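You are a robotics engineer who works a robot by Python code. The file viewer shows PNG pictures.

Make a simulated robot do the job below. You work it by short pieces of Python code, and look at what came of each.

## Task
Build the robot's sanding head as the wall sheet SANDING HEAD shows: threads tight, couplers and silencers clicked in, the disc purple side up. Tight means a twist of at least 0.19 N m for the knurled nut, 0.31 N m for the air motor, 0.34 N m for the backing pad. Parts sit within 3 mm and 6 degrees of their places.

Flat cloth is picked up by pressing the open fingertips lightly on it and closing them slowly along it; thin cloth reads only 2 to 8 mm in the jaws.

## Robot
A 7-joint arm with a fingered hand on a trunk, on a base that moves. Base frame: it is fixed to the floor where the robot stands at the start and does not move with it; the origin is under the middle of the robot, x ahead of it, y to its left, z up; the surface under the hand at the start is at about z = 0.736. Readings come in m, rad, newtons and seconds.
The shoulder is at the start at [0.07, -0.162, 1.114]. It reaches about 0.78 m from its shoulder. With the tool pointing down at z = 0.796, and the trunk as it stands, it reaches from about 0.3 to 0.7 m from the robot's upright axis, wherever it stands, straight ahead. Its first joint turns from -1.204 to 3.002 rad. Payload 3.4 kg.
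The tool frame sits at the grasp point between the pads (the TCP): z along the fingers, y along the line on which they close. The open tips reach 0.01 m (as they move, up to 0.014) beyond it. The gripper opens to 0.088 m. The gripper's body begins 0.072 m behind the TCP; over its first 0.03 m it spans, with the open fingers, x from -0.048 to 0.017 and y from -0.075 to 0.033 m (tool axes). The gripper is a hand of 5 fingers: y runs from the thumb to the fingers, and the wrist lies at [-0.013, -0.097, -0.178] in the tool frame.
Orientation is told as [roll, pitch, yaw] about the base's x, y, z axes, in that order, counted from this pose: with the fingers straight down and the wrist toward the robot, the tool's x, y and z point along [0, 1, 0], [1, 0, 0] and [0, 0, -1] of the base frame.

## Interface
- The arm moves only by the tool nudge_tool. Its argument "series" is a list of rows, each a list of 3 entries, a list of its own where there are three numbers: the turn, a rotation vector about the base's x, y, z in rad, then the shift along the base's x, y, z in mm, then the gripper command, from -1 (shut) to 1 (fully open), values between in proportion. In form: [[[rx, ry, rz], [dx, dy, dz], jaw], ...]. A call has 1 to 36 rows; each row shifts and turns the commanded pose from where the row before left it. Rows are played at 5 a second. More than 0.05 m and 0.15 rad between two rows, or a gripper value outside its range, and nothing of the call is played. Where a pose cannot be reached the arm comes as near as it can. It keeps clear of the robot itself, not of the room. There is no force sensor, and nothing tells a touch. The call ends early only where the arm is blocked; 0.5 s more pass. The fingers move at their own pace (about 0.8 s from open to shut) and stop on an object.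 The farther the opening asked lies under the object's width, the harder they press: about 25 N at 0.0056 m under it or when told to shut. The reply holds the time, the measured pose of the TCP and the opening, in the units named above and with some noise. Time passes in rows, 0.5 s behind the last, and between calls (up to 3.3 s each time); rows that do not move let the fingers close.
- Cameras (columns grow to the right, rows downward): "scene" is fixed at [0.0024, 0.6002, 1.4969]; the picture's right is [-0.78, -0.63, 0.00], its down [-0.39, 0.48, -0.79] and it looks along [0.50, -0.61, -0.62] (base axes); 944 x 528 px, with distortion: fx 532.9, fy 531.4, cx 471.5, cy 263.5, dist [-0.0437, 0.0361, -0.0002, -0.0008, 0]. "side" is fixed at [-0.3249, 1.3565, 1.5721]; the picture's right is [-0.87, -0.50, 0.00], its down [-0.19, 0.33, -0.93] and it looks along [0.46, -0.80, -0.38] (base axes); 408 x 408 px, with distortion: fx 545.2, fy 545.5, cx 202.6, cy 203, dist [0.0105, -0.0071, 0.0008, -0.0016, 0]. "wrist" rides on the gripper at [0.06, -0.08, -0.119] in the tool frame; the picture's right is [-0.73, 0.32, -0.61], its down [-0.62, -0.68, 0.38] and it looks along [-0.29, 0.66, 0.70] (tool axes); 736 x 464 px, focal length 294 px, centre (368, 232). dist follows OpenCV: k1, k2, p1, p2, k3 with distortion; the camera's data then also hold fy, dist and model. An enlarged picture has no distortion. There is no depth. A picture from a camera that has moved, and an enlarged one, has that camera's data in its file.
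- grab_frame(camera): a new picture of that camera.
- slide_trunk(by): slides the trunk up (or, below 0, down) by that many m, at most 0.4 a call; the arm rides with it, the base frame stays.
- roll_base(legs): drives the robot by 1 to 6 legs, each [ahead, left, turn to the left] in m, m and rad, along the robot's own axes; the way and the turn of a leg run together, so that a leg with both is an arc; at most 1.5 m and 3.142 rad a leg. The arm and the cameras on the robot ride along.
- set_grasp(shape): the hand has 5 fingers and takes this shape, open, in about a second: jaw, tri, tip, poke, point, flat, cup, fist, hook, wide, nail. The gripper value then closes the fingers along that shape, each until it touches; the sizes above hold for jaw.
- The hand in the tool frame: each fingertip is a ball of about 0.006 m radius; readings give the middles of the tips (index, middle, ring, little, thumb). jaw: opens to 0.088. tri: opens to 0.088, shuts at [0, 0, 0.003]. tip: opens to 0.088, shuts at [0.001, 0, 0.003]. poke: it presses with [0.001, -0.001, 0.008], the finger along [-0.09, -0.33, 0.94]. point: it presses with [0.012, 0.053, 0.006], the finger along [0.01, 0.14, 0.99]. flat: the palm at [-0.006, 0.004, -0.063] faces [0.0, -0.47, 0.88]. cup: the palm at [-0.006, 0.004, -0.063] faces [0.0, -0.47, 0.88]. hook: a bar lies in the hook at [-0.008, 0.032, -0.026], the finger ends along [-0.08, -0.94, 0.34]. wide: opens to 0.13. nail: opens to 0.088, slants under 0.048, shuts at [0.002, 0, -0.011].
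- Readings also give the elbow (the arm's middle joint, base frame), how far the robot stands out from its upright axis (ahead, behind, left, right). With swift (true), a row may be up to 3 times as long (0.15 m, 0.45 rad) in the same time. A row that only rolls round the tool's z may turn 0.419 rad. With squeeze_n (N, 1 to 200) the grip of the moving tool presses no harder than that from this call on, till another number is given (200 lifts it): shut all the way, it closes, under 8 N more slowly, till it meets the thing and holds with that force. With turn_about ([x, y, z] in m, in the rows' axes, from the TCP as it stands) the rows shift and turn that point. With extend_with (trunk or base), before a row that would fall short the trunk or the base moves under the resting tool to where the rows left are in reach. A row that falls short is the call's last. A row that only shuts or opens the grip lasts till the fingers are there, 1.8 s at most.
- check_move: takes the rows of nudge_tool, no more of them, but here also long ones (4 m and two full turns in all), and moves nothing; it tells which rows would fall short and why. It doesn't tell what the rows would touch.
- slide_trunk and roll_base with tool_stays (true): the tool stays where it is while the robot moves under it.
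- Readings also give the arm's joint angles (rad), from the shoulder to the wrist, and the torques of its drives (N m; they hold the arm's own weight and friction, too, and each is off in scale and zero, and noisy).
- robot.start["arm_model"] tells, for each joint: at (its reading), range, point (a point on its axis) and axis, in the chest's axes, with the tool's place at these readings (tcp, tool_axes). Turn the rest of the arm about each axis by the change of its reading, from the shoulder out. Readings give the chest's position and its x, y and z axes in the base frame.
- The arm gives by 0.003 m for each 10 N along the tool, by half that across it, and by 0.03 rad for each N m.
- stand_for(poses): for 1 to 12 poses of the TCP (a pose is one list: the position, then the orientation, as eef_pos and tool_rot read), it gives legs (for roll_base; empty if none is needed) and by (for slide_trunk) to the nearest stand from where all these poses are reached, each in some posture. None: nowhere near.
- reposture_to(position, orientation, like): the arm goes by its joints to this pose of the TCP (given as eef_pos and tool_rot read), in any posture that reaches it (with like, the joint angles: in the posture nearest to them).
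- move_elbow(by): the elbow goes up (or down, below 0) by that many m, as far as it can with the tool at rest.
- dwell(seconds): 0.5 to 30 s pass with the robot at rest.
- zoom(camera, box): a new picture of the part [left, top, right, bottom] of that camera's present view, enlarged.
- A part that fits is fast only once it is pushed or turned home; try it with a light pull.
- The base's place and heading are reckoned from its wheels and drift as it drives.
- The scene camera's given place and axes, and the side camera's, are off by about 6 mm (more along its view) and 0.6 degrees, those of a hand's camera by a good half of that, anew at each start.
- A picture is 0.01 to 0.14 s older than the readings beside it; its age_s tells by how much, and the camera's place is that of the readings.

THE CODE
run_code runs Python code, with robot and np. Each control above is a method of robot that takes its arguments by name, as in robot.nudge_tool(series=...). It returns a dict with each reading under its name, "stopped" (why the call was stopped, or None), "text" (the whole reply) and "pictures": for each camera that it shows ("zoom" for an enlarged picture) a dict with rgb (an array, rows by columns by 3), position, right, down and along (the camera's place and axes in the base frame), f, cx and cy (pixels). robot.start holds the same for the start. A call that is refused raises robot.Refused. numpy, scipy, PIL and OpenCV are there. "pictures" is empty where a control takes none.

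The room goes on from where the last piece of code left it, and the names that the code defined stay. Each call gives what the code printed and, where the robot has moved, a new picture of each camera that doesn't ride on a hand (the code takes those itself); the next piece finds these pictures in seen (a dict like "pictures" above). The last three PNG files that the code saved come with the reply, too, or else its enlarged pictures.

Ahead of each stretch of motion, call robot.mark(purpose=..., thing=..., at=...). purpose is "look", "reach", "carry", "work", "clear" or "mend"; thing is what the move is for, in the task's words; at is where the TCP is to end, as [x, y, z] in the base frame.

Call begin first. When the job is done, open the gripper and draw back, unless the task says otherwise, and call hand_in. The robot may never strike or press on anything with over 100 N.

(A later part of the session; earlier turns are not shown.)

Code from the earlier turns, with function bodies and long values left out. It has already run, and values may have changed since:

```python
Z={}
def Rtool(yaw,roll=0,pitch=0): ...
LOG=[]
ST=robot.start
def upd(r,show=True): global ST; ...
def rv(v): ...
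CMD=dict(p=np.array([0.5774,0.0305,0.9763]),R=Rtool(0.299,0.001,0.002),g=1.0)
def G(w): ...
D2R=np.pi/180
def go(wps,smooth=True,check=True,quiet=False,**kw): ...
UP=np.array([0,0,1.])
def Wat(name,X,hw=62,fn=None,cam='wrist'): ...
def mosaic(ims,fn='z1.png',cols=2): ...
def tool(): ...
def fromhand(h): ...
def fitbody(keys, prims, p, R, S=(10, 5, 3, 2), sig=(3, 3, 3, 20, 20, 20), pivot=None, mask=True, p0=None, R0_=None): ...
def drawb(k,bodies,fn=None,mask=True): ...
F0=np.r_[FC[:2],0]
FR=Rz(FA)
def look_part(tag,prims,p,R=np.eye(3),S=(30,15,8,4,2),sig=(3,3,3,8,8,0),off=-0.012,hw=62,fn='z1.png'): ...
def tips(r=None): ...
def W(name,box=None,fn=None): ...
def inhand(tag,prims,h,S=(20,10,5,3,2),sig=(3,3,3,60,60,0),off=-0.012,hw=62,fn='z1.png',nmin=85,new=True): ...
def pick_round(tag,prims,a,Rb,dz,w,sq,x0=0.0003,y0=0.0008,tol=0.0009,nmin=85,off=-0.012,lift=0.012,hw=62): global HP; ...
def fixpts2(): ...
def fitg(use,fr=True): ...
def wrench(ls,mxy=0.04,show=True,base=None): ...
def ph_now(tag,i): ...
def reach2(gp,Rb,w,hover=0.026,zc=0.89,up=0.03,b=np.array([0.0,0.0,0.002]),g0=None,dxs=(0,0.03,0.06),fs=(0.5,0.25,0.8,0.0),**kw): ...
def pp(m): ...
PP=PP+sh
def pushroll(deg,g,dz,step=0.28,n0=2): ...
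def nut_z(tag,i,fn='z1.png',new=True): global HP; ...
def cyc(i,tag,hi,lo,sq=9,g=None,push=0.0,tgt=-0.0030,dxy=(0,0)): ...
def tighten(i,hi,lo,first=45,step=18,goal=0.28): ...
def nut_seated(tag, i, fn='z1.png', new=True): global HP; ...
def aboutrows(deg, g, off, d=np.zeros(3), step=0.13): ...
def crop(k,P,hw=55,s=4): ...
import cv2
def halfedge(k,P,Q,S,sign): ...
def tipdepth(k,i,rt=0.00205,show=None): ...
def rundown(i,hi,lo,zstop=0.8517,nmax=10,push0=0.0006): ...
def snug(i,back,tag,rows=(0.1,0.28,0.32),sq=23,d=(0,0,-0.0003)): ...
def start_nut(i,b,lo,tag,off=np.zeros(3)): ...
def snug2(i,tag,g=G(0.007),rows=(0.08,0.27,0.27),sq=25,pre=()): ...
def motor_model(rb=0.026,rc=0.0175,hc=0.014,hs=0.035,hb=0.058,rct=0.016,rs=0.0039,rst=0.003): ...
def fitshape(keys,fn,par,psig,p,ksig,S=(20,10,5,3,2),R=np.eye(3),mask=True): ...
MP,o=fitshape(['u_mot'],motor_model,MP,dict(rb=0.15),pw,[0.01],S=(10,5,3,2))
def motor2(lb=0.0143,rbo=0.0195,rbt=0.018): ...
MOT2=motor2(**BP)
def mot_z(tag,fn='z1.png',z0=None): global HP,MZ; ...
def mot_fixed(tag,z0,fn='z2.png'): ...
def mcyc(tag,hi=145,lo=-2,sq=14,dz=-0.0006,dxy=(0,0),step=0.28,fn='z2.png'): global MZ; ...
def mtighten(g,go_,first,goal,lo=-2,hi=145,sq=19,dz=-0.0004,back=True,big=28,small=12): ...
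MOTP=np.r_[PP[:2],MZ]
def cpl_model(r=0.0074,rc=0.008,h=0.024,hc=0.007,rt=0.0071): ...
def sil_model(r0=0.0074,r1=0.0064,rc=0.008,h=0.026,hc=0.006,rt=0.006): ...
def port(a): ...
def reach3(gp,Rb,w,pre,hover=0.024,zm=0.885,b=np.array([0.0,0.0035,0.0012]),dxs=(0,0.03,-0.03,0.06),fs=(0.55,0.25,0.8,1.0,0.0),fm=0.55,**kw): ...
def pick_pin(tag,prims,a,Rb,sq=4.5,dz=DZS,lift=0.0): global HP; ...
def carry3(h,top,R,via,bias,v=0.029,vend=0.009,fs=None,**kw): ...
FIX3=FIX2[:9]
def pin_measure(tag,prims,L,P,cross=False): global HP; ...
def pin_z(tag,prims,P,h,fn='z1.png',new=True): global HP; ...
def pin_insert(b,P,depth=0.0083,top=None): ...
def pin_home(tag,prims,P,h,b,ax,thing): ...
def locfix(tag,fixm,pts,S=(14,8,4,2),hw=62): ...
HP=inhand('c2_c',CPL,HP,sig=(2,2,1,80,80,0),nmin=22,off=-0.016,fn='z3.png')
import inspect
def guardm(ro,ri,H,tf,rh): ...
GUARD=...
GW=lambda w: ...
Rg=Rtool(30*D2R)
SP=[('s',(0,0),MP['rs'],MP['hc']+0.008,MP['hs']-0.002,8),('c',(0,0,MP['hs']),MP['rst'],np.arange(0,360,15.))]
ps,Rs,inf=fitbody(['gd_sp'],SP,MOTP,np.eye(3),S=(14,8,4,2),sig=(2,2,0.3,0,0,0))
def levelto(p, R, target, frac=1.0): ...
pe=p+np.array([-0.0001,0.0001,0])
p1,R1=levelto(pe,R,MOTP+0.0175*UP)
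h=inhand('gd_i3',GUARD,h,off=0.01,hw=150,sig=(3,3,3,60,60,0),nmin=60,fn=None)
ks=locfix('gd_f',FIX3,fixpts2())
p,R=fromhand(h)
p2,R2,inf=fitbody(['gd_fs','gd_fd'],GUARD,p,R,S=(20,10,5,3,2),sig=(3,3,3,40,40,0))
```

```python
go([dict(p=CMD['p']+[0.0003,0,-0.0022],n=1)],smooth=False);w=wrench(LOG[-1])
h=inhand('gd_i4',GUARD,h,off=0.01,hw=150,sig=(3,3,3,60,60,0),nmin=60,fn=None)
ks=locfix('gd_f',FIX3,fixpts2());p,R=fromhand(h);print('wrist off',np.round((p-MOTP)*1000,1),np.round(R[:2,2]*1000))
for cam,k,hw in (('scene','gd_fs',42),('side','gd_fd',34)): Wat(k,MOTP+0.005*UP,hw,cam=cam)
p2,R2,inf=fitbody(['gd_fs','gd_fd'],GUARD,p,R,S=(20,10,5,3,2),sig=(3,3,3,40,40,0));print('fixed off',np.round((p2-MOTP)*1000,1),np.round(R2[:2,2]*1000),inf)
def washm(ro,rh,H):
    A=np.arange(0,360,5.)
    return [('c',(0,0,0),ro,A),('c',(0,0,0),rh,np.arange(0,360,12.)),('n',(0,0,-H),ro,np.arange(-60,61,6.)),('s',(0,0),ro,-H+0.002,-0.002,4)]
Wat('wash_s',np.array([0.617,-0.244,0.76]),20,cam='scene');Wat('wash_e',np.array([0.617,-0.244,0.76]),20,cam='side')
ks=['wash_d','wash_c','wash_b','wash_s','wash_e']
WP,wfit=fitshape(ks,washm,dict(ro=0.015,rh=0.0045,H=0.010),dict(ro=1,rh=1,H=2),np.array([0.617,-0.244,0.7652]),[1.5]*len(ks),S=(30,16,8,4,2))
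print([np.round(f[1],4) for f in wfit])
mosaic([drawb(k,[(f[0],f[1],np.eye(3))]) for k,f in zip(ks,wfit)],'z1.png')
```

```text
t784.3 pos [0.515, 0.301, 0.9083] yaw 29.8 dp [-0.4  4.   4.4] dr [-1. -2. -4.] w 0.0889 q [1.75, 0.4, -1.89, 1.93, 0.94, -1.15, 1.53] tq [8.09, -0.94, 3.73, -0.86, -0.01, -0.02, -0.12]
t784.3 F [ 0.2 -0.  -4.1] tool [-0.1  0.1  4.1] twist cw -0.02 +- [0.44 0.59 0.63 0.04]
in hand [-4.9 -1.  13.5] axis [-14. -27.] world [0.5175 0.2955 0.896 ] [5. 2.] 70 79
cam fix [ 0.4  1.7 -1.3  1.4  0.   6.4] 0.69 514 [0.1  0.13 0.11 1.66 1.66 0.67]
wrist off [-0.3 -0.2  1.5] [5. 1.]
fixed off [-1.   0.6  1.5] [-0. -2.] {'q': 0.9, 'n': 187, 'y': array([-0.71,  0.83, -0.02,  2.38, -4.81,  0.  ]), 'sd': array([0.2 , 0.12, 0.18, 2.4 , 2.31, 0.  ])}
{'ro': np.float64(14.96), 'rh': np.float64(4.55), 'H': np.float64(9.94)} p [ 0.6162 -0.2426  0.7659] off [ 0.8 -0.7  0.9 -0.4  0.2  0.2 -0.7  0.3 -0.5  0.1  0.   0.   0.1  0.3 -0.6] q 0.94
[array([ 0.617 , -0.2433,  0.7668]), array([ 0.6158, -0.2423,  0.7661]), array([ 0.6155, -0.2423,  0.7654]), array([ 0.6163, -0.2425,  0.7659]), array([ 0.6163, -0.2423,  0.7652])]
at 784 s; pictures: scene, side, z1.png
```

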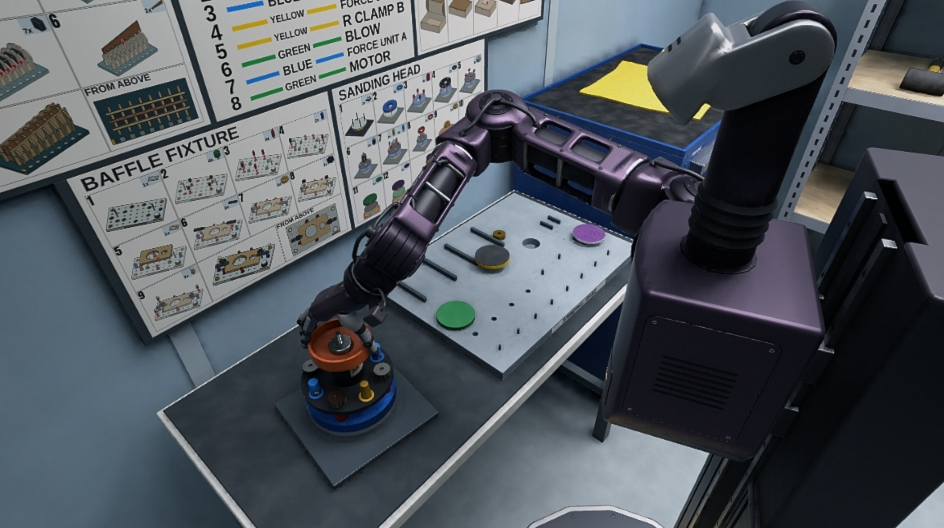

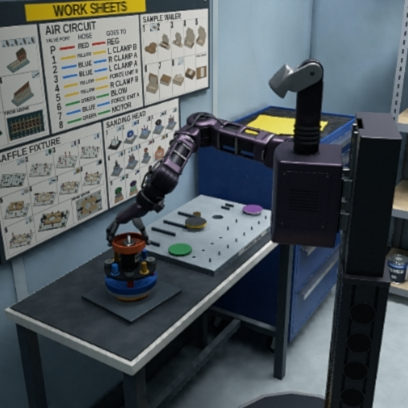

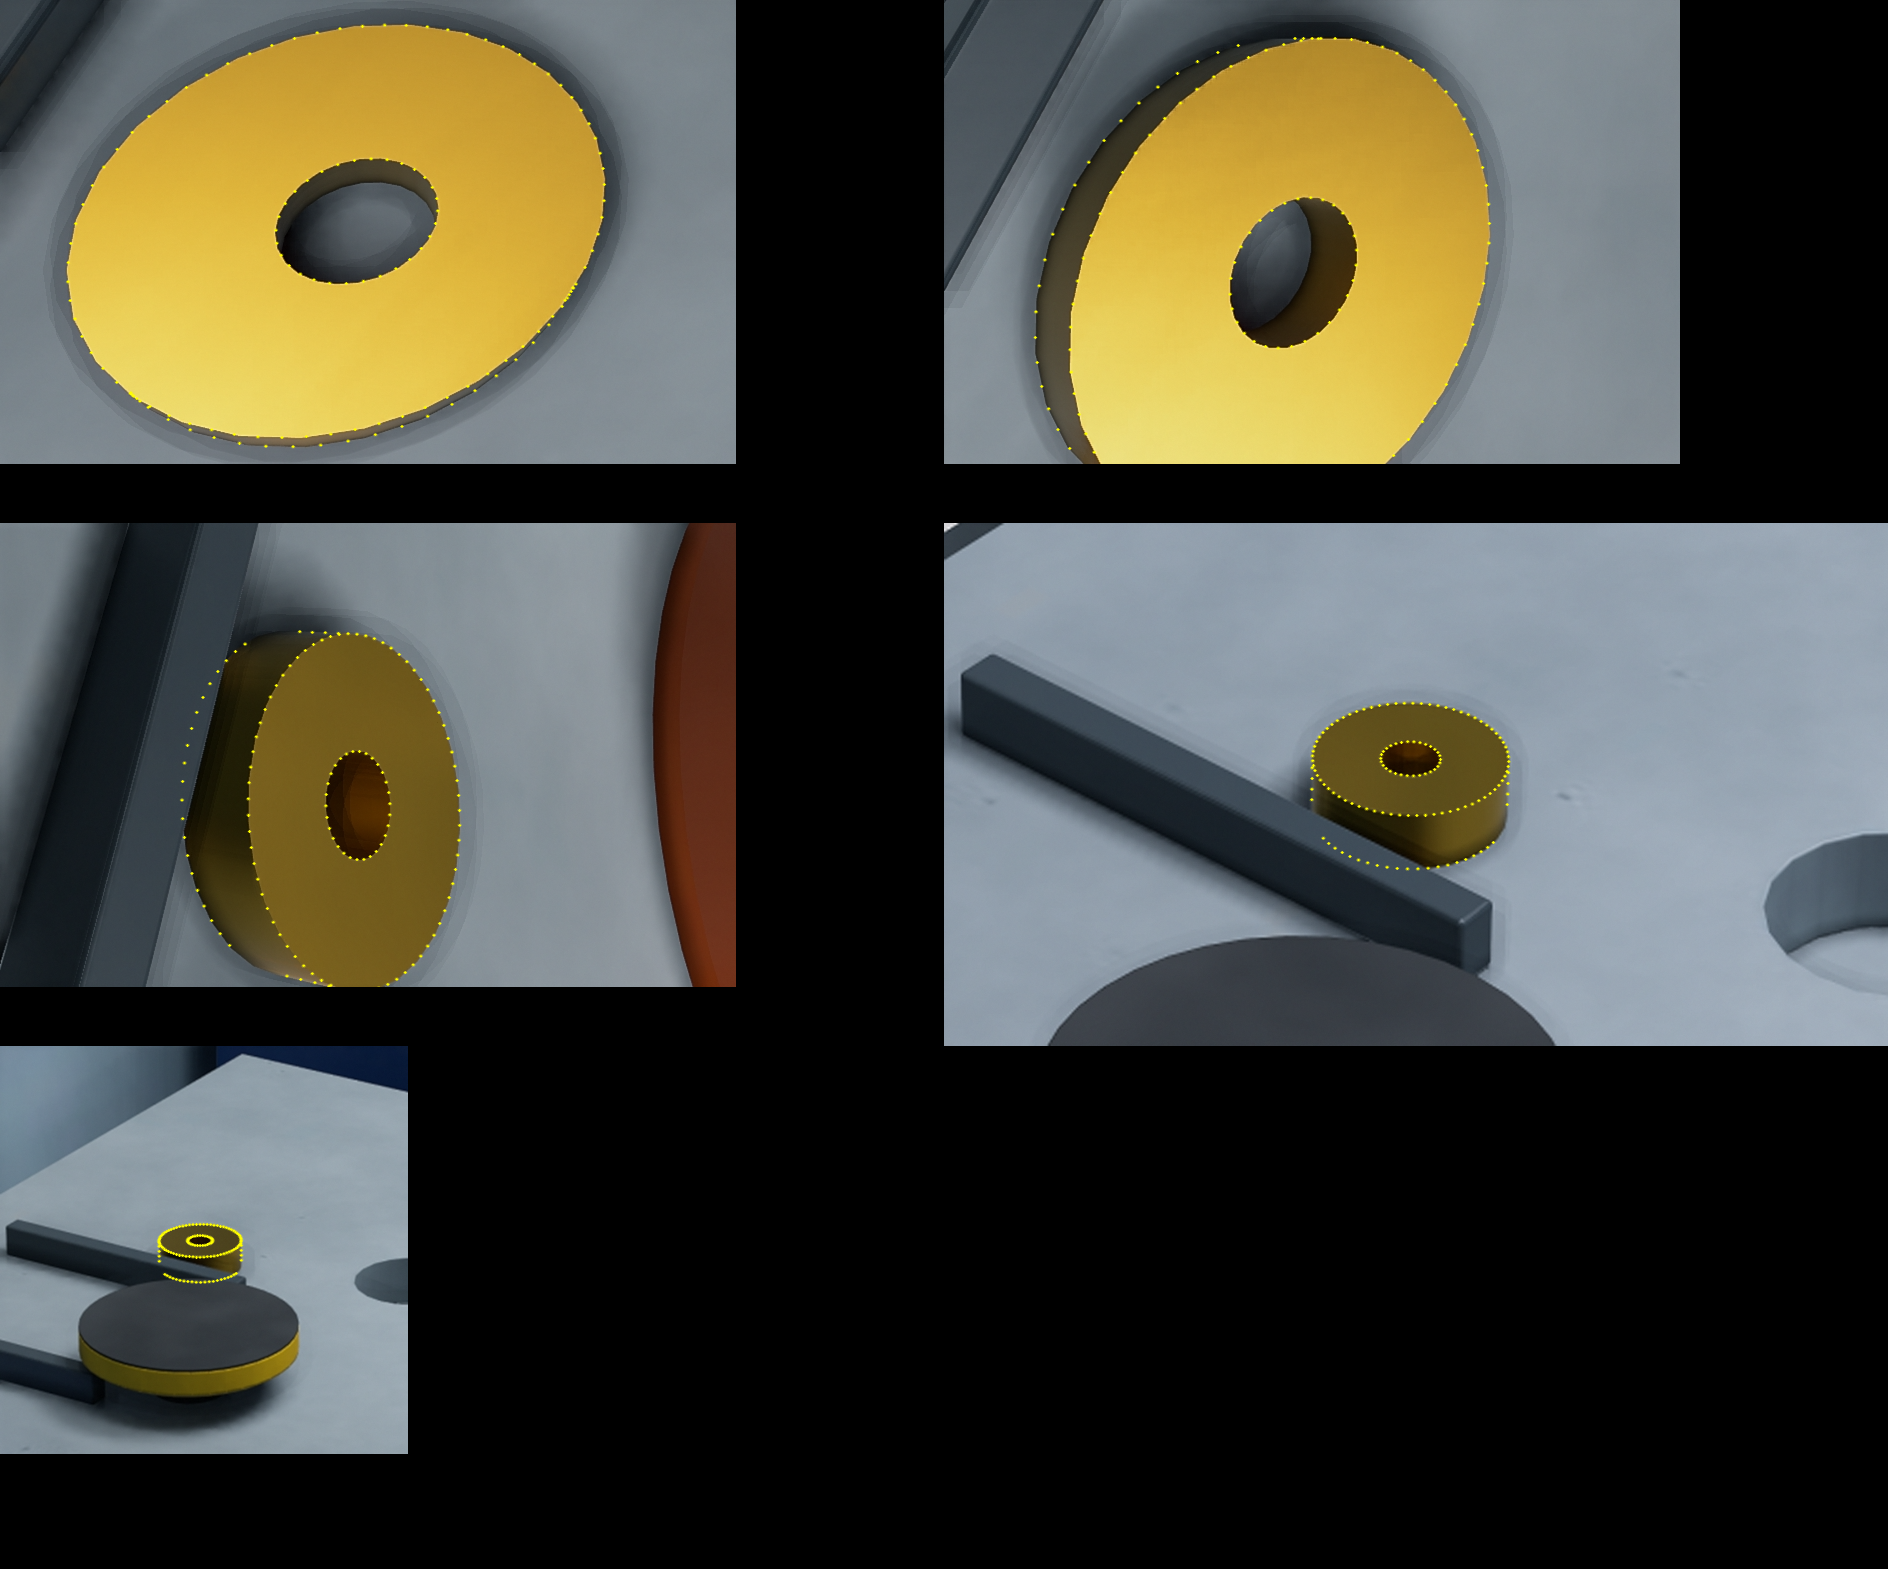

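```python
WASH=[('c',(0,0,0),0.01496,np.arange(0,360,5.)),('c',(0,0,0),0.00455,np.arange(0,360,12.)),('n',(0,0,-0.010),0.01496,np.arange(-60,61,6.)),('s',(0,0),0.01496,-0.008,-0.002,4)]
WA=np.array([0.6163,-0.2425,0.7654]);Rb=Rtool(-5*D2R)
p0=CMD['p'].copy();Rl=Rtool(30*D2R)
robot.mark(purpose='clear',thing='guard',at=[float(v) for v in p0+[0,0,0.04]])
go([dict(p=p0+0.001*UP,g=GW(0.11),n=2),dict(p=p0+0.036*UP,R=Rl,v=0.018)],smooth=False)
robot.mark(purpose='reach',thing='brass washer',at=[float(v) for v in WA])
reach3(WA,Rb,0.0435*(1+GW(0.09)),[dict(p=p0+[0.006,-0.045,0.045],g=GW(0.10))],hover=0.026,zm=0.895,squeeze_n=7)
r=upd(robot.set_grasp(shape='tri'));CMD['g']=1.0
print(tips(),r['width'])
W('wa_w',None,'z2.png')
a,bR=look_part('wa_h',WASH,WA,off=-0.003,hw=62,sig=(3,3,3,8,8,0))
tp,tR=tool();print('washer in tool',np.round(tR.T@(a-tp)*1000,1))
for cam,k,hw in (('scene','gd_fs',42),('side','gd_fd',34)): Wat(k,MOTP+0.005*UP,hw,cam=cam)
p2,R2,inf=fitbody(['gd_fs','gd_fd'],GUARD,MOTP+0.0015*UP,np.eye(3),S=(10,5,3,2),sig=(3,3,3,40,40,0));print('guard off',np.round((p2-MOTP)*1000,1),np.round(R2[:2,2]*1000),inf)
mosaic([Z['gd_fs']['rgb'],Z['gd_fd']['rgb']],'z3.png')
```

```text
t786.5 pos [0.5158, 0.3021, 0.9416] yaw 29.8 dp [0.4 5.1 1.7] dr [ 2. -5. -4.] w 0.1101 q [1.84, 0.39, -1.87, 1.91, 1.07, -1.16, 1.46] tq [9.6, -0.51, 5.57, -1.37, -0.29, -0.05, -0.06]
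path (0, 0.55) 18 rows
t790.5 pos [0.6138, -0.2421, 0.7929] yaw -5.0 dp [-2.5  3.9  2.7] dr [ 1. -1.  0.] w 0.09 q [1.58, 1.49, -2.1, 1.51, 1.11, -0.5, 0.76] tq [4.29, -0.52, 4.88, -0.57, -0.15, 0.4, -0.05]
t 791.4 pos [0.6136, -0.242, 0.7932] rot [-0.001, -0.003, -0.087] w 0.0807 q [1.585, 1.494, -2.1, 1.508, 1.103, -0.497, 0.764] stop None
[[7.5, 50.1, 2.2], [-7.5, 51.2, 2.6], [0.8, -49.6, 1.0]] 0.0807
part [ 0.6162 -0.2427  0.766 ] [-0.11 -0.2   0.58 -1.71  0.22  0.  ] 0.98 131 [0.12 0.11 0.25 4.61 4.4  0.  ]
washer in tool [ 0.2  1.4 27.5]
guard off [-1.   0.5  1.6] [-3.  1.] {'q': 0.94, 'n': 256, 'y': array([-1.03,  0.48,  0.06, -0.61, -2.66,  0.  ]), 'sd': array([0.16, 0.11, 0.16, 2.01, 1.66, 0.  ])}
at 793 s; pictures: scene, side, z2.png, z1.png, z3.png
```

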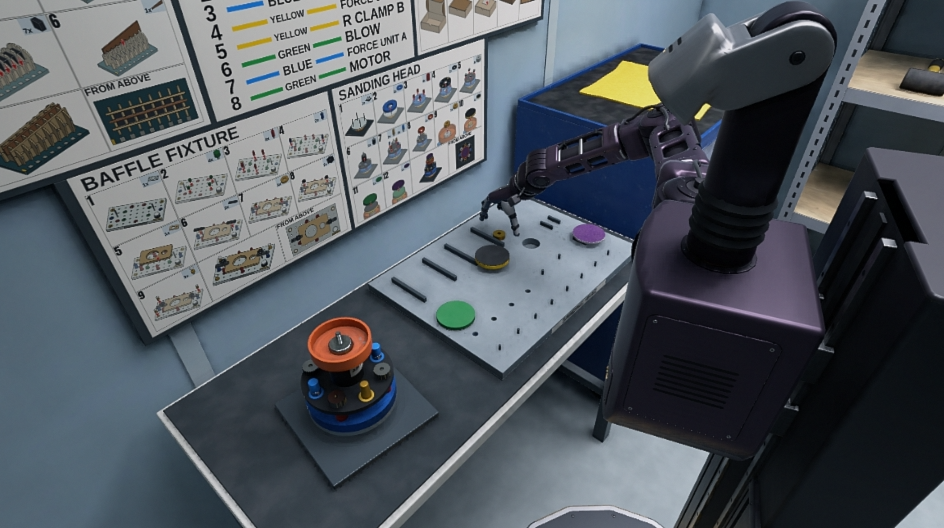

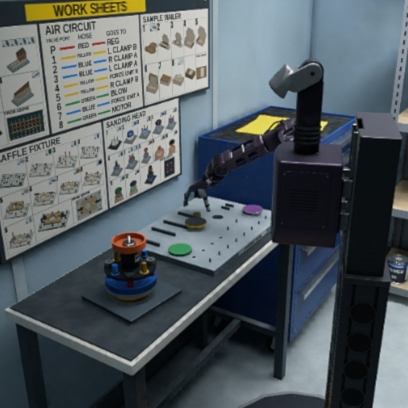

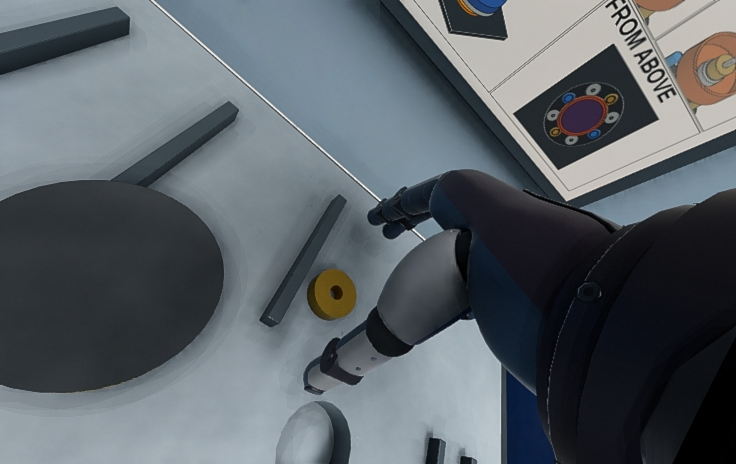

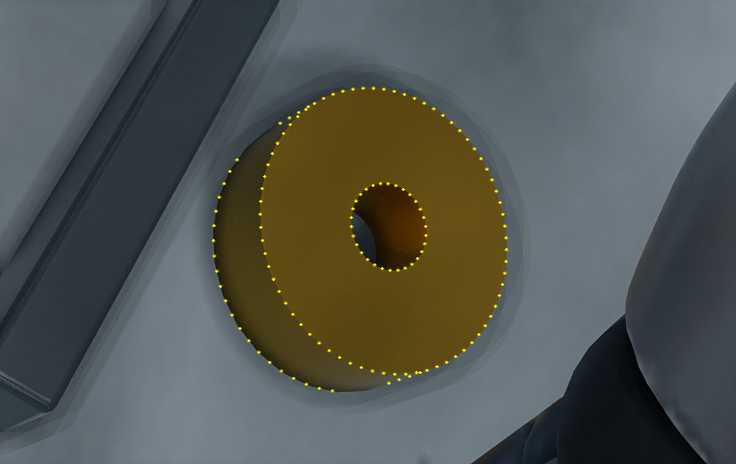

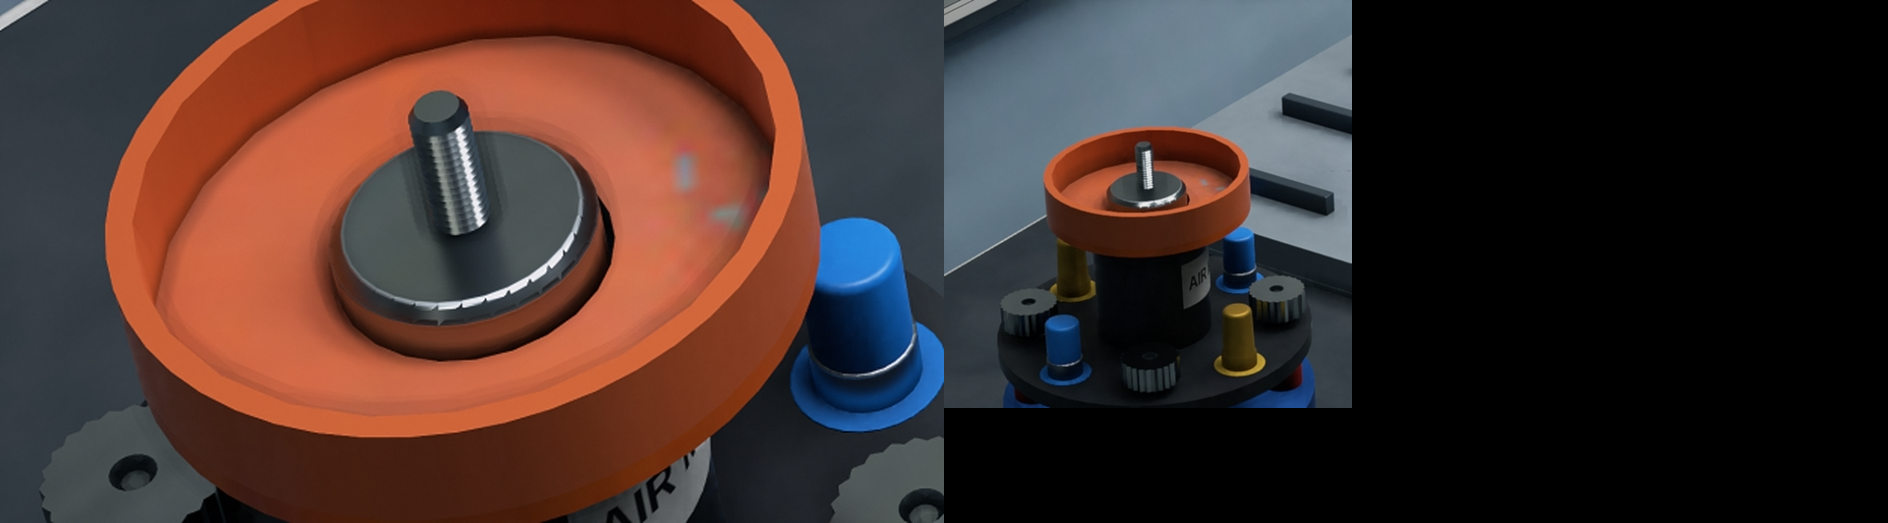

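```python
W('pad_d',None)
CMD['g']=G(0.040)
robot.mark(purpose='reach',thing='brass washer',at=[float(v) for v in a])
pick_round('wa_',WASH,a,Rb,-0.0002,0.0145,7,nmin=70,off=-0.003,lift=0.0);wrench(LOG[-1])
p,R=fromhand(HP);drawb('wa_1',[(WASH,p,R)],'z1.png');
```

```text
in hand [-0.6  3.6  1.4] axis [ 2. -1.] world [ 0.6211 -0.2424  0.7661] [-2. -3.] 86 90
in hand [-0.6  2.8  1.7] axis [ 2. -2.] world [ 0.6202 -0.2425  0.7673] [-3. -1.] 110 114
0.024 [[8.5, 18.3, 2.6], [-7.4, 15.6, 2.5], [-0.1, -16.8, 1.8]]
in hand [3.6 1.3 2. ] axis [-7. -0.] world [ 0.6216 -0.2382  0.7652] [-6.  6.] 74 82
t798.7 F [-4.8 -0.8 -5.2] tool [-1.2 -4.8  5.2] twist cw -0.04 +- [1.33 0.39 1.44 0.04]
at 799 s; pictures: scene, side, z1.png
```

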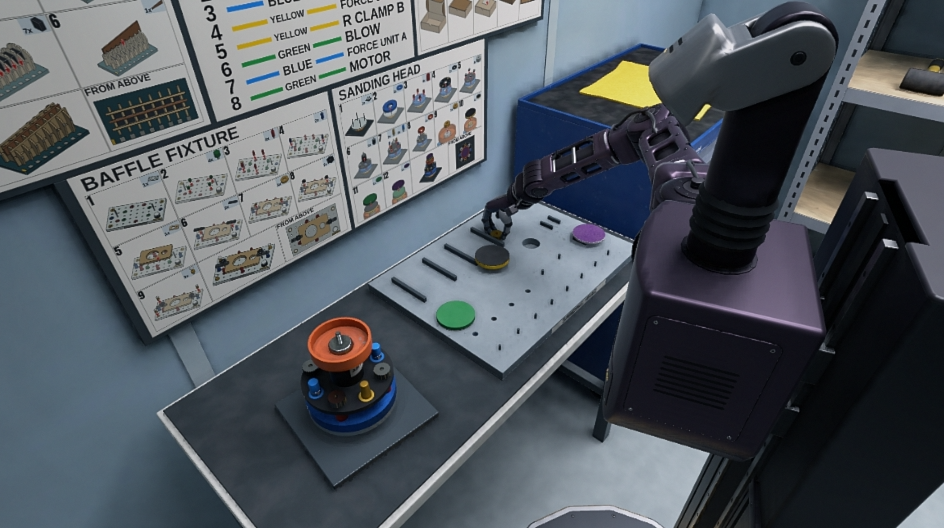

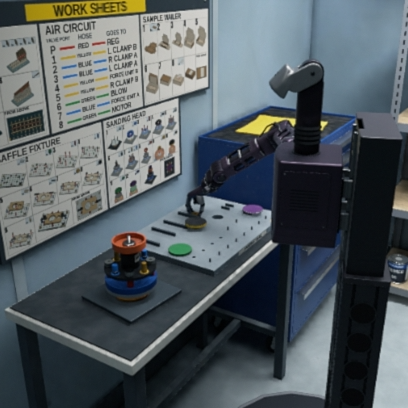

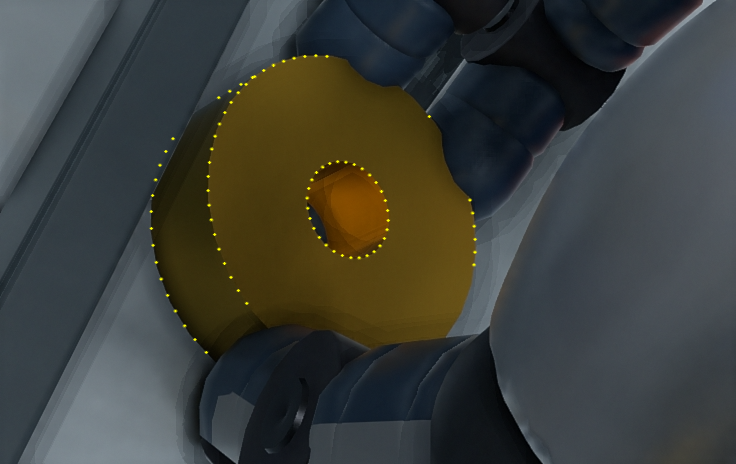

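```python
for l in LOG[-5:]:
    print(round(l['clock'],1),l['eef_pos'],l['tool_rot'],l['width'],tips(l),np.round(l['cmd']['p'],4) if 'cmd' in l else None);wrench(l)
Wat('wash_s2',np.array([0.617,-0.242,0.765]),20,cam='scene');Wat('wash_e2',np.array([0.617,-0.242,0.765]),20,cam='side')
p2,R2,inf=fitbody(['wash_s2','wash_e2'],WASH,np.array([0.618,-0.239,0.7654]),np.eye(3),S=(30,15,8,4,2),sig=(3,3,1,10,10,0));print(p2,inf)
mosaic([drawb('wash_s2',[(WASH,p2,R2)]),cv2.resize(drawb('wash_e2',[(WASH,p2,R2)]),(523,523)),Z['wa_0']['rgb'],Z['wa_1']['rgb']],'z1.png')
```

```text
790.5 [0.6138, -0.2421, 0.7929] [0.001, -0.001, -0.087] 0.09 [[5.0, 50.3, 1.5], [-9.7, 49.6, 2.0], [-0.6, -50.6, 1.3]] [ 0.6163 -0.246   0.7902]
t790.5 F [ 1.   0.3 -1.3] tool [0.4 1.  1.3] twist cw 0.01 +- [1.15 0.39 1.2  0.04]
791.4 [0.6136, -0.242, 0.7932] [-0.001, -0.003, -0.087] 0.0807 [[7.5, 50.1, 2.2], [-7.5, 51.2, 2.6], [0.8, -49.6, 1.0]] None
t791.4 F [-0.2 -0.1  0.2] tool [-0.1 -0.2 -0.2] twist cw -0.02 +- [1.15 0.39 1.2  0.04]
796.8 [0.6164, -0.2415, 0.7684] [-0.002, 0.001, -0.09] 0.037 [[7.1, 25.5, 2.7], [-7.0, 25.2, 1.4], [1.4, -20.0, 2.3]] [ 0.6171 -0.2463  0.7629]
t796.8 F [ 1.7 -0.4 -6.5] tool [-0.2  1.8  6.5] twist cw 0.02 +- [1.31 0.39 1.44 0.04]
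797.6 [0.6172, -0.2409, 0.7681] [-0.004, 0.001, -0.088] 0.04 [[7.1, 25.6, 3.3], [-8.1, 24.5, 3.9], [0.3, -28.4, 2.5]] [ 0.6194 -0.2473  0.7619]
t797.6 F [ 1.3 -0.9 -7.6] tool [-0.8  1.3  7.6] twist cw 0.04 +- [1.31 0.39 1.44 0.04]
798.7 [0.6193, -0.2431, 0.7669] [0.0, -0.004, -0.087] 0.024 [[8.5, 18.3, 2.6], [-7.4, 15.6, 2.5], [-0.1, -16.8, 1.8]] [ 0.6194 -0.2473  0.7619]
t798.7 F [-4.8 -0.8 -5.2] tool [-1.2 -4.8  5.2] twist cw -0.04 +- [1.33 0.39 1.44 0.04]
[ 0.6224 -0.2402  0.7646] {'q': 0.81, 'n': 151, 'y': array([ 4.43, -1.2 , -0.83, -5.83, -1.86,  0.  ]), 'sd': array([0.28, 0.38, 0.31, 4.89, 7.78, 0.  ])}
at 799 s; pictures: z1.png
```

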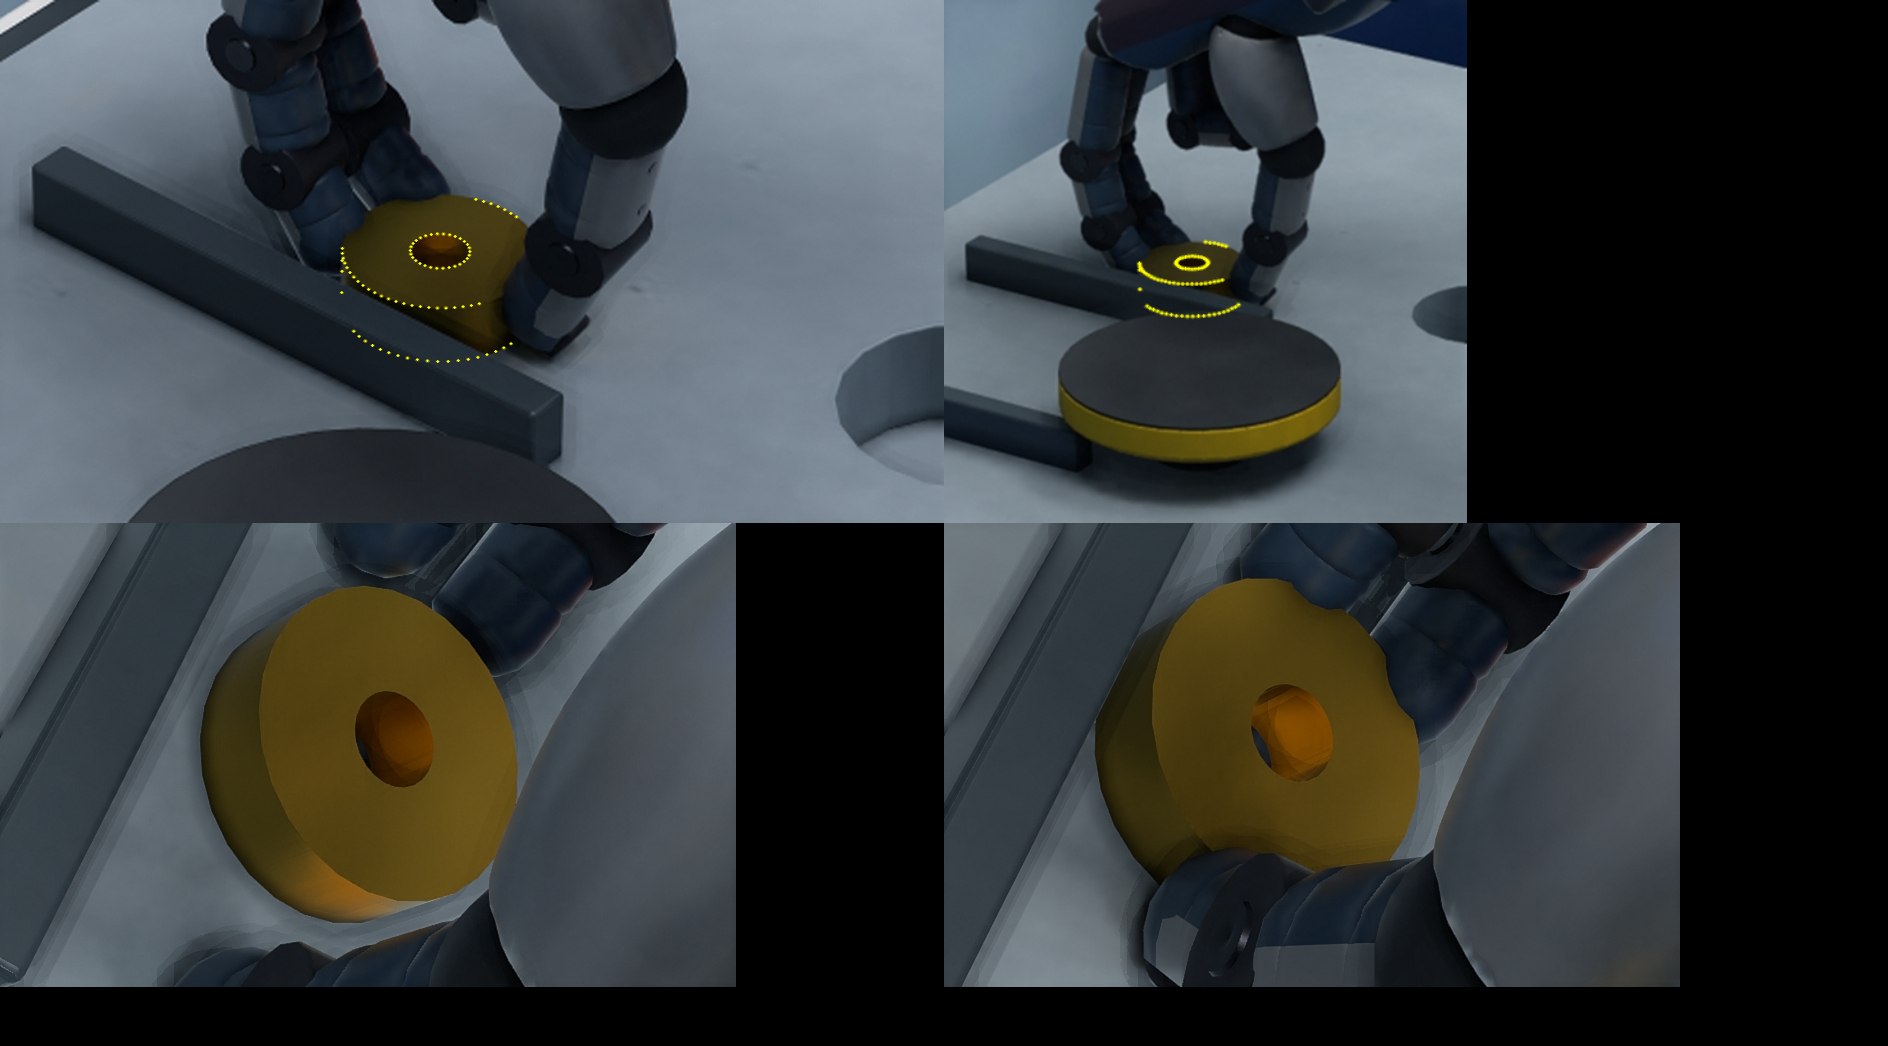

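```python
robot.mark(purpose='mend',thing='brass washer',at=[0.6222,-0.2390,0.7675])
p0=CMD['p'].copy();Rb=Rtool(-9*D2R);Ro=CMD['R']
p1=p0+Ro@np.array([0.0033,0.0028,0])+0.0040*UP
go([dict(p=p0+0.003*UP+Ro@np.array([0,0.002,0]),g=G(0.033),n=2),dict(p=p1,R=Rb,n=1)],smooth=False,squeeze_n=7);wrench(LOG[-1]);print(tips())
HP=inhand('wa_2',WASH,(np.array([0.0003,0.0008,0.0025]),Rb.T),sig=(3,3,3,8,8,0),nmin=70,off=-0.003)
```

```text
t799.8 pos [0.6219, -0.2394, 0.7679] yaw -8.8 dp [-0.6  4.8  2. ] dr [ 1. -1.  4.] w 0.0323 q [1.49, 1.42, -2.1, 1.45, 0.98, -0.46, 0.98] tq [5.3, 2.25, 4.87, -0.94, -0.16, 0.2, -0.04]
t799.8 F [-1.3 -0.2  2.2] tool [-0.3 -1.2 -2.2] twist cw 0.04 +- [1.26 0.38 1.38 0.04]
[[8.1, 23.2, 2.7], [-6.5, 21.1, 3.4], [0.2, -21.8, 2.2]]
in hand [ 1.8 -1.   2.4] axis [-1.  0.] world [ 0.6226 -0.2377  0.7658] [-2. -2.] 77 94
at 800 s; pictures: scene, side, z1.png
```

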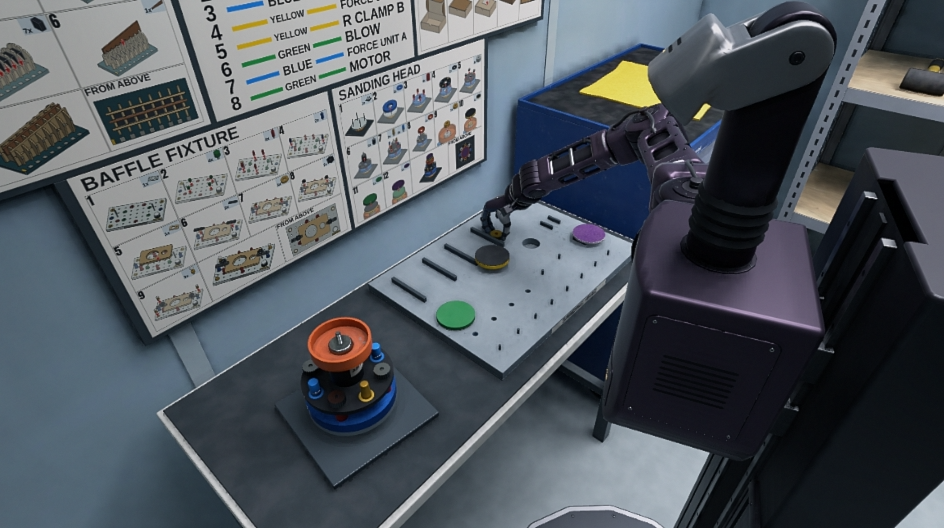

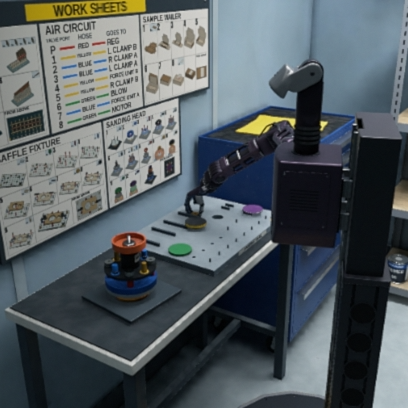

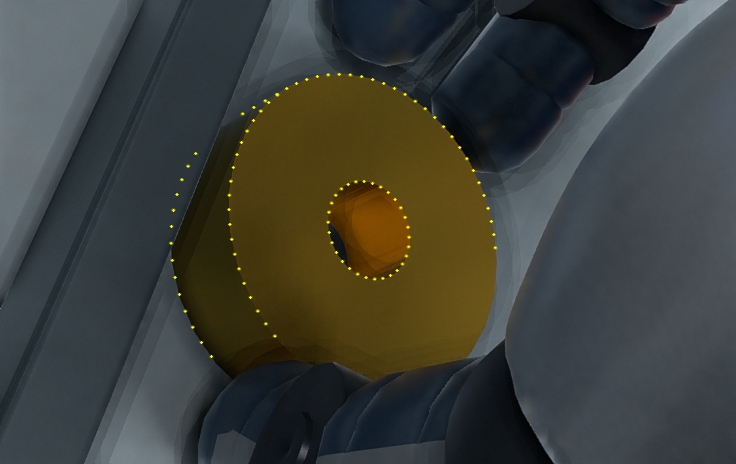

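```python
go([dict(p=CMD['p']+Rb@np.array([0.0014,-0.0012,0.0006]),n=1)],smooth=False);wrench(LOG[-1])
HP=inhand('wa_3',WASH,(np.array([0.0004,0.0002,0.002]),Rb.T),sig=(3,3,3,8,8,0),nmin=70,off=-0.003,fn=None)
if abs(HP[0][0]-0.0004)<0.0009:
    GWS=G(0.0155)
    go([dict(g=GWS,n=1)],smooth=False,squeeze_n=7);wrench(LOG[-1]);print(tips())
    HP=inhand('wa_4',WASH,HP,nmin=70,off=-0.003,fn='z2.png')
    if abs(HP[0][0]-0.0004)<0.0013:
        robot.mark(purpose='carry',thing='brass washer',at=[float(v) for v in np.r_[PP[:2],0.919]])
        go([dict(p=CMD['p']+0.014*UP,v=0.007)]);wrench(LOG[-1]);print(tips())
        HP=inhand('wa_5',WASH,HP,nmin=70,off=-0.003)
```

```text
t800.5 pos [0.6199, -0.2374, 0.7671] yaw -8.7 dp [-1.6  5.3  1.8] dr [ 2. -2.  6.] w 0.0334 q [1.49, 1.42, -2.1, 1.46, 0.97, -0.46, 1.0] tq [4.72, 1.74, 4.43, -1.13, -0.06, 0.27, -0.11]
t800.5 F [-0.3 -0.  -0.3] tool [-0.1 -0.2  0.3] twist cw -0.03 +- [1.27 0.38 1.37 0.04]
in hand [-0.   0.6  2.2] axis [-0. -1.] world [ 0.6218 -0.2389  0.765 ] [-3. -2.] 80 94
t801.7 pos [0.62, -0.2376, 0.7672] yaw -8.8 dp [-1.5  5.1  1.9] dr [ 2. -1.  4.] w 0.0223 q [1.49, 1.42, -2.1, 1.46, 0.97, -0.46, 1.0] tq [4.64, 1.34, 4.19, -0.91, -0.14, 0.23, -0.05]
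t801.7 F [ 1.1 -0.  -2.1] tool [0.1 1.  2.1] twist cw 0.03 +- [1.26 0.38 1.37 0.04]
[[7.7, 16.8, 4.3], [-6.8, 16.7, 2.8], [0.2, -18.8, 1.9]]
in hand [0.5 0.3 2.2] axis [-4. -6.] world [ 0.6217 -0.2385  0.7652] [2. 0.] 60 76
t802.9 pos [0.6207, -0.2389, 0.7818] yaw -8.8 dp [-0.8  3.8  2.5] dr [1. 1. 4.] w 0.0211 q [1.52, 1.45, -2.08, 1.49, 1.01, -0.51, 0.93] tq [5.05, 0.41, 4.94, -1.14, -0.13, 0.42, -0.06]
t802.9 F [ 1.4  0.  -0.8] tool [0.2 1.4 0.8] twist cw 0.00 +- [1.17 0.38 1.23 0.04]
[[7.7, 16.8, 4.3], [-7.1, 16.9, 3.2], [-2.4, -18.7, 2.0]]
in hand [0.4 0.1 2.3] axis [-14.   8.] world [ 0.6209 -0.2388  0.7798] [-9. 13.] 72 80
at 803 s; pictures: scene, side, z2.png, z1.png
```

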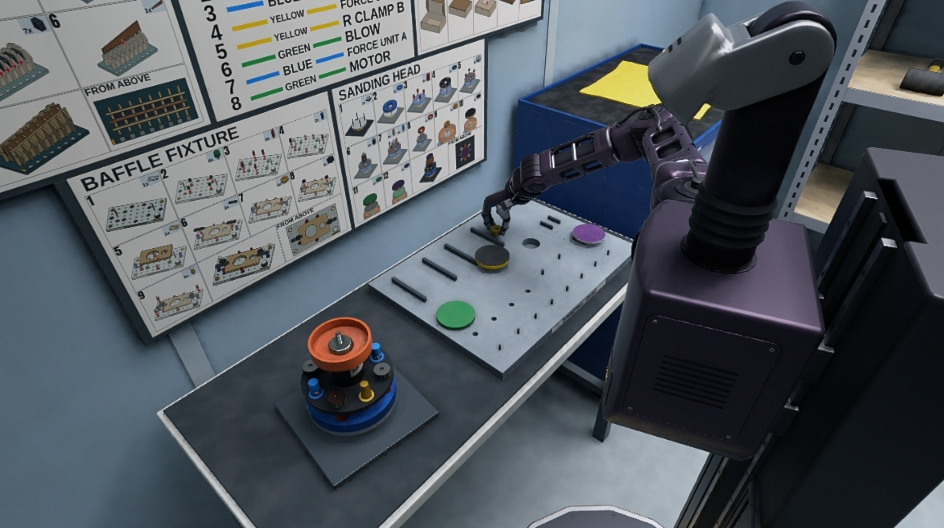

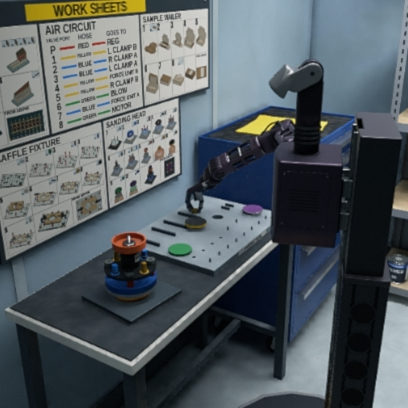

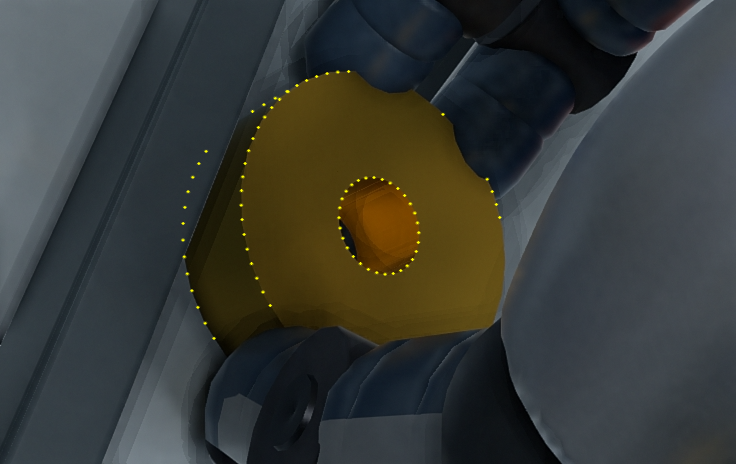

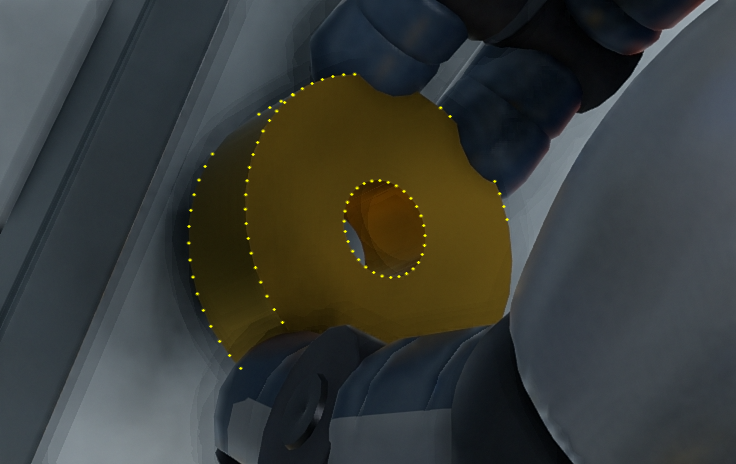

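```python
HP=inhand('wa_6',WASH,HP,nmin=60,off=-0.003,fn=None)
assert HP[0][2]<0.0030 and abs(HP[0][0]-0.0004)<0.0013
Rg=Rtool(30*D2R);TIP=MOTP+MP['hs']*UP
carry3(HP,TIP+0.0145*UP,Rg,[CMD['p']+[-0.003,0.008,0.028],[0.555,0.04,0.935],[0.525,0.24,0.962]],np.array([0.001,0.0047,0.002]))
print(tips());wrench(LOG[-1])
def wmeas(tag,prims,L,hw=62,off=-0.003,target=None,nmin=60):
    global HP
    target=TIP if target is None else target
    HP=inhand(tag,prims,HP,nmin=nmin,off=off,fn=None,hw=hw)
    ks=locfix(tag+'f',FIX3,fixpts2());p,R=fromhand(HP);b=p-L*R[:,2];print('wrist: bottom off',np.round((b-target)*1000,1),np.round(R[:2,2]*1000))
    for cam,k,w_ in (('scene',tag+'s',max(24,hw*0.33)),('side',tag+'d',max(20,hw*0.25))): Wat(k,p+(off-0.008)*UP,w_,cam=cam);Z[k]['hs']=len(LOG)-1
    p2,R2,inf=fitbody([tag+'s',tag+'d'],prims,p,R,S=(16,8,4,2),sig=(2,2,2,20,20,0));b2=p2-L*R2[:,2];print('fixed: bottom off',np.round((b2-target)*1000,1),np.round(R2[:2,2]*1000),inf['q'],inf['n'])
    mosaic([drawb(tag,[(prims,p,R),(SP,MOTP,np.eye(3))]),drawb(ks[0],[(FIX3,F0,FR),(SP,MOTP,np.eye(3))]),drawb(tag+'s',[(prims,p2,R2),(SP,MOTP,np.eye(3))]),cv2.resize(drawb(tag+'d',[(prims,p2,R2),(SP,MOTP,np.eye(3))]),(523,523))],'z1.png')
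    return p,R,b,b2
p,R,b,b2=wmeas('wa_7',WASH,0.010)
```

```text
in hand [0.4 0.1 2.3] axis [-14.   9.] world [ 0.6209 -0.2388  0.7797] [-10.  14.] 72 80
path 1.0 29
t809.1 pos [0.5157, 0.2968, 0.9456] yaw 30.2 dp [-1.7  4.4  3.1] dr [ 4. -2.  3.] w 0.0213 q [1.82, 0.42, -1.83, 1.92, 1.07, -1.18, 1.44] tq [9.18, 0.8, 5.36, -1.05, -0.45, 0.14, -0.04]
[[7.8, 16.9, 4.1], [-7.0, 16.9, 3.6], [-0.3, -18.2, 1.7]]
t809.1 F [ 0.3  0.7 -0.2] tool [0.4 0.6 0.2] twist cw 0.01 +- [0.43 0.57 0.58 0.04]
in hand [1.1 1.  2.5] axis [-10. -20.] world [0.5181 0.2994 0.9427] [10. 10.] 69 77
cam fix [ 0.3  0.3  0.8 -0.8 -0.4  5.1] 0.68 694 [0.21 0.19 0.11 1.62 2.01 0.66]
wrist: bottom off [0.1 2.1 5.8] [ 9. 11.]
fixed: bottom off [-0.8  2.9  6.1] [ 8. 13.] 0.91 185
at 809 s; pictures: scene, side, z1.png
```

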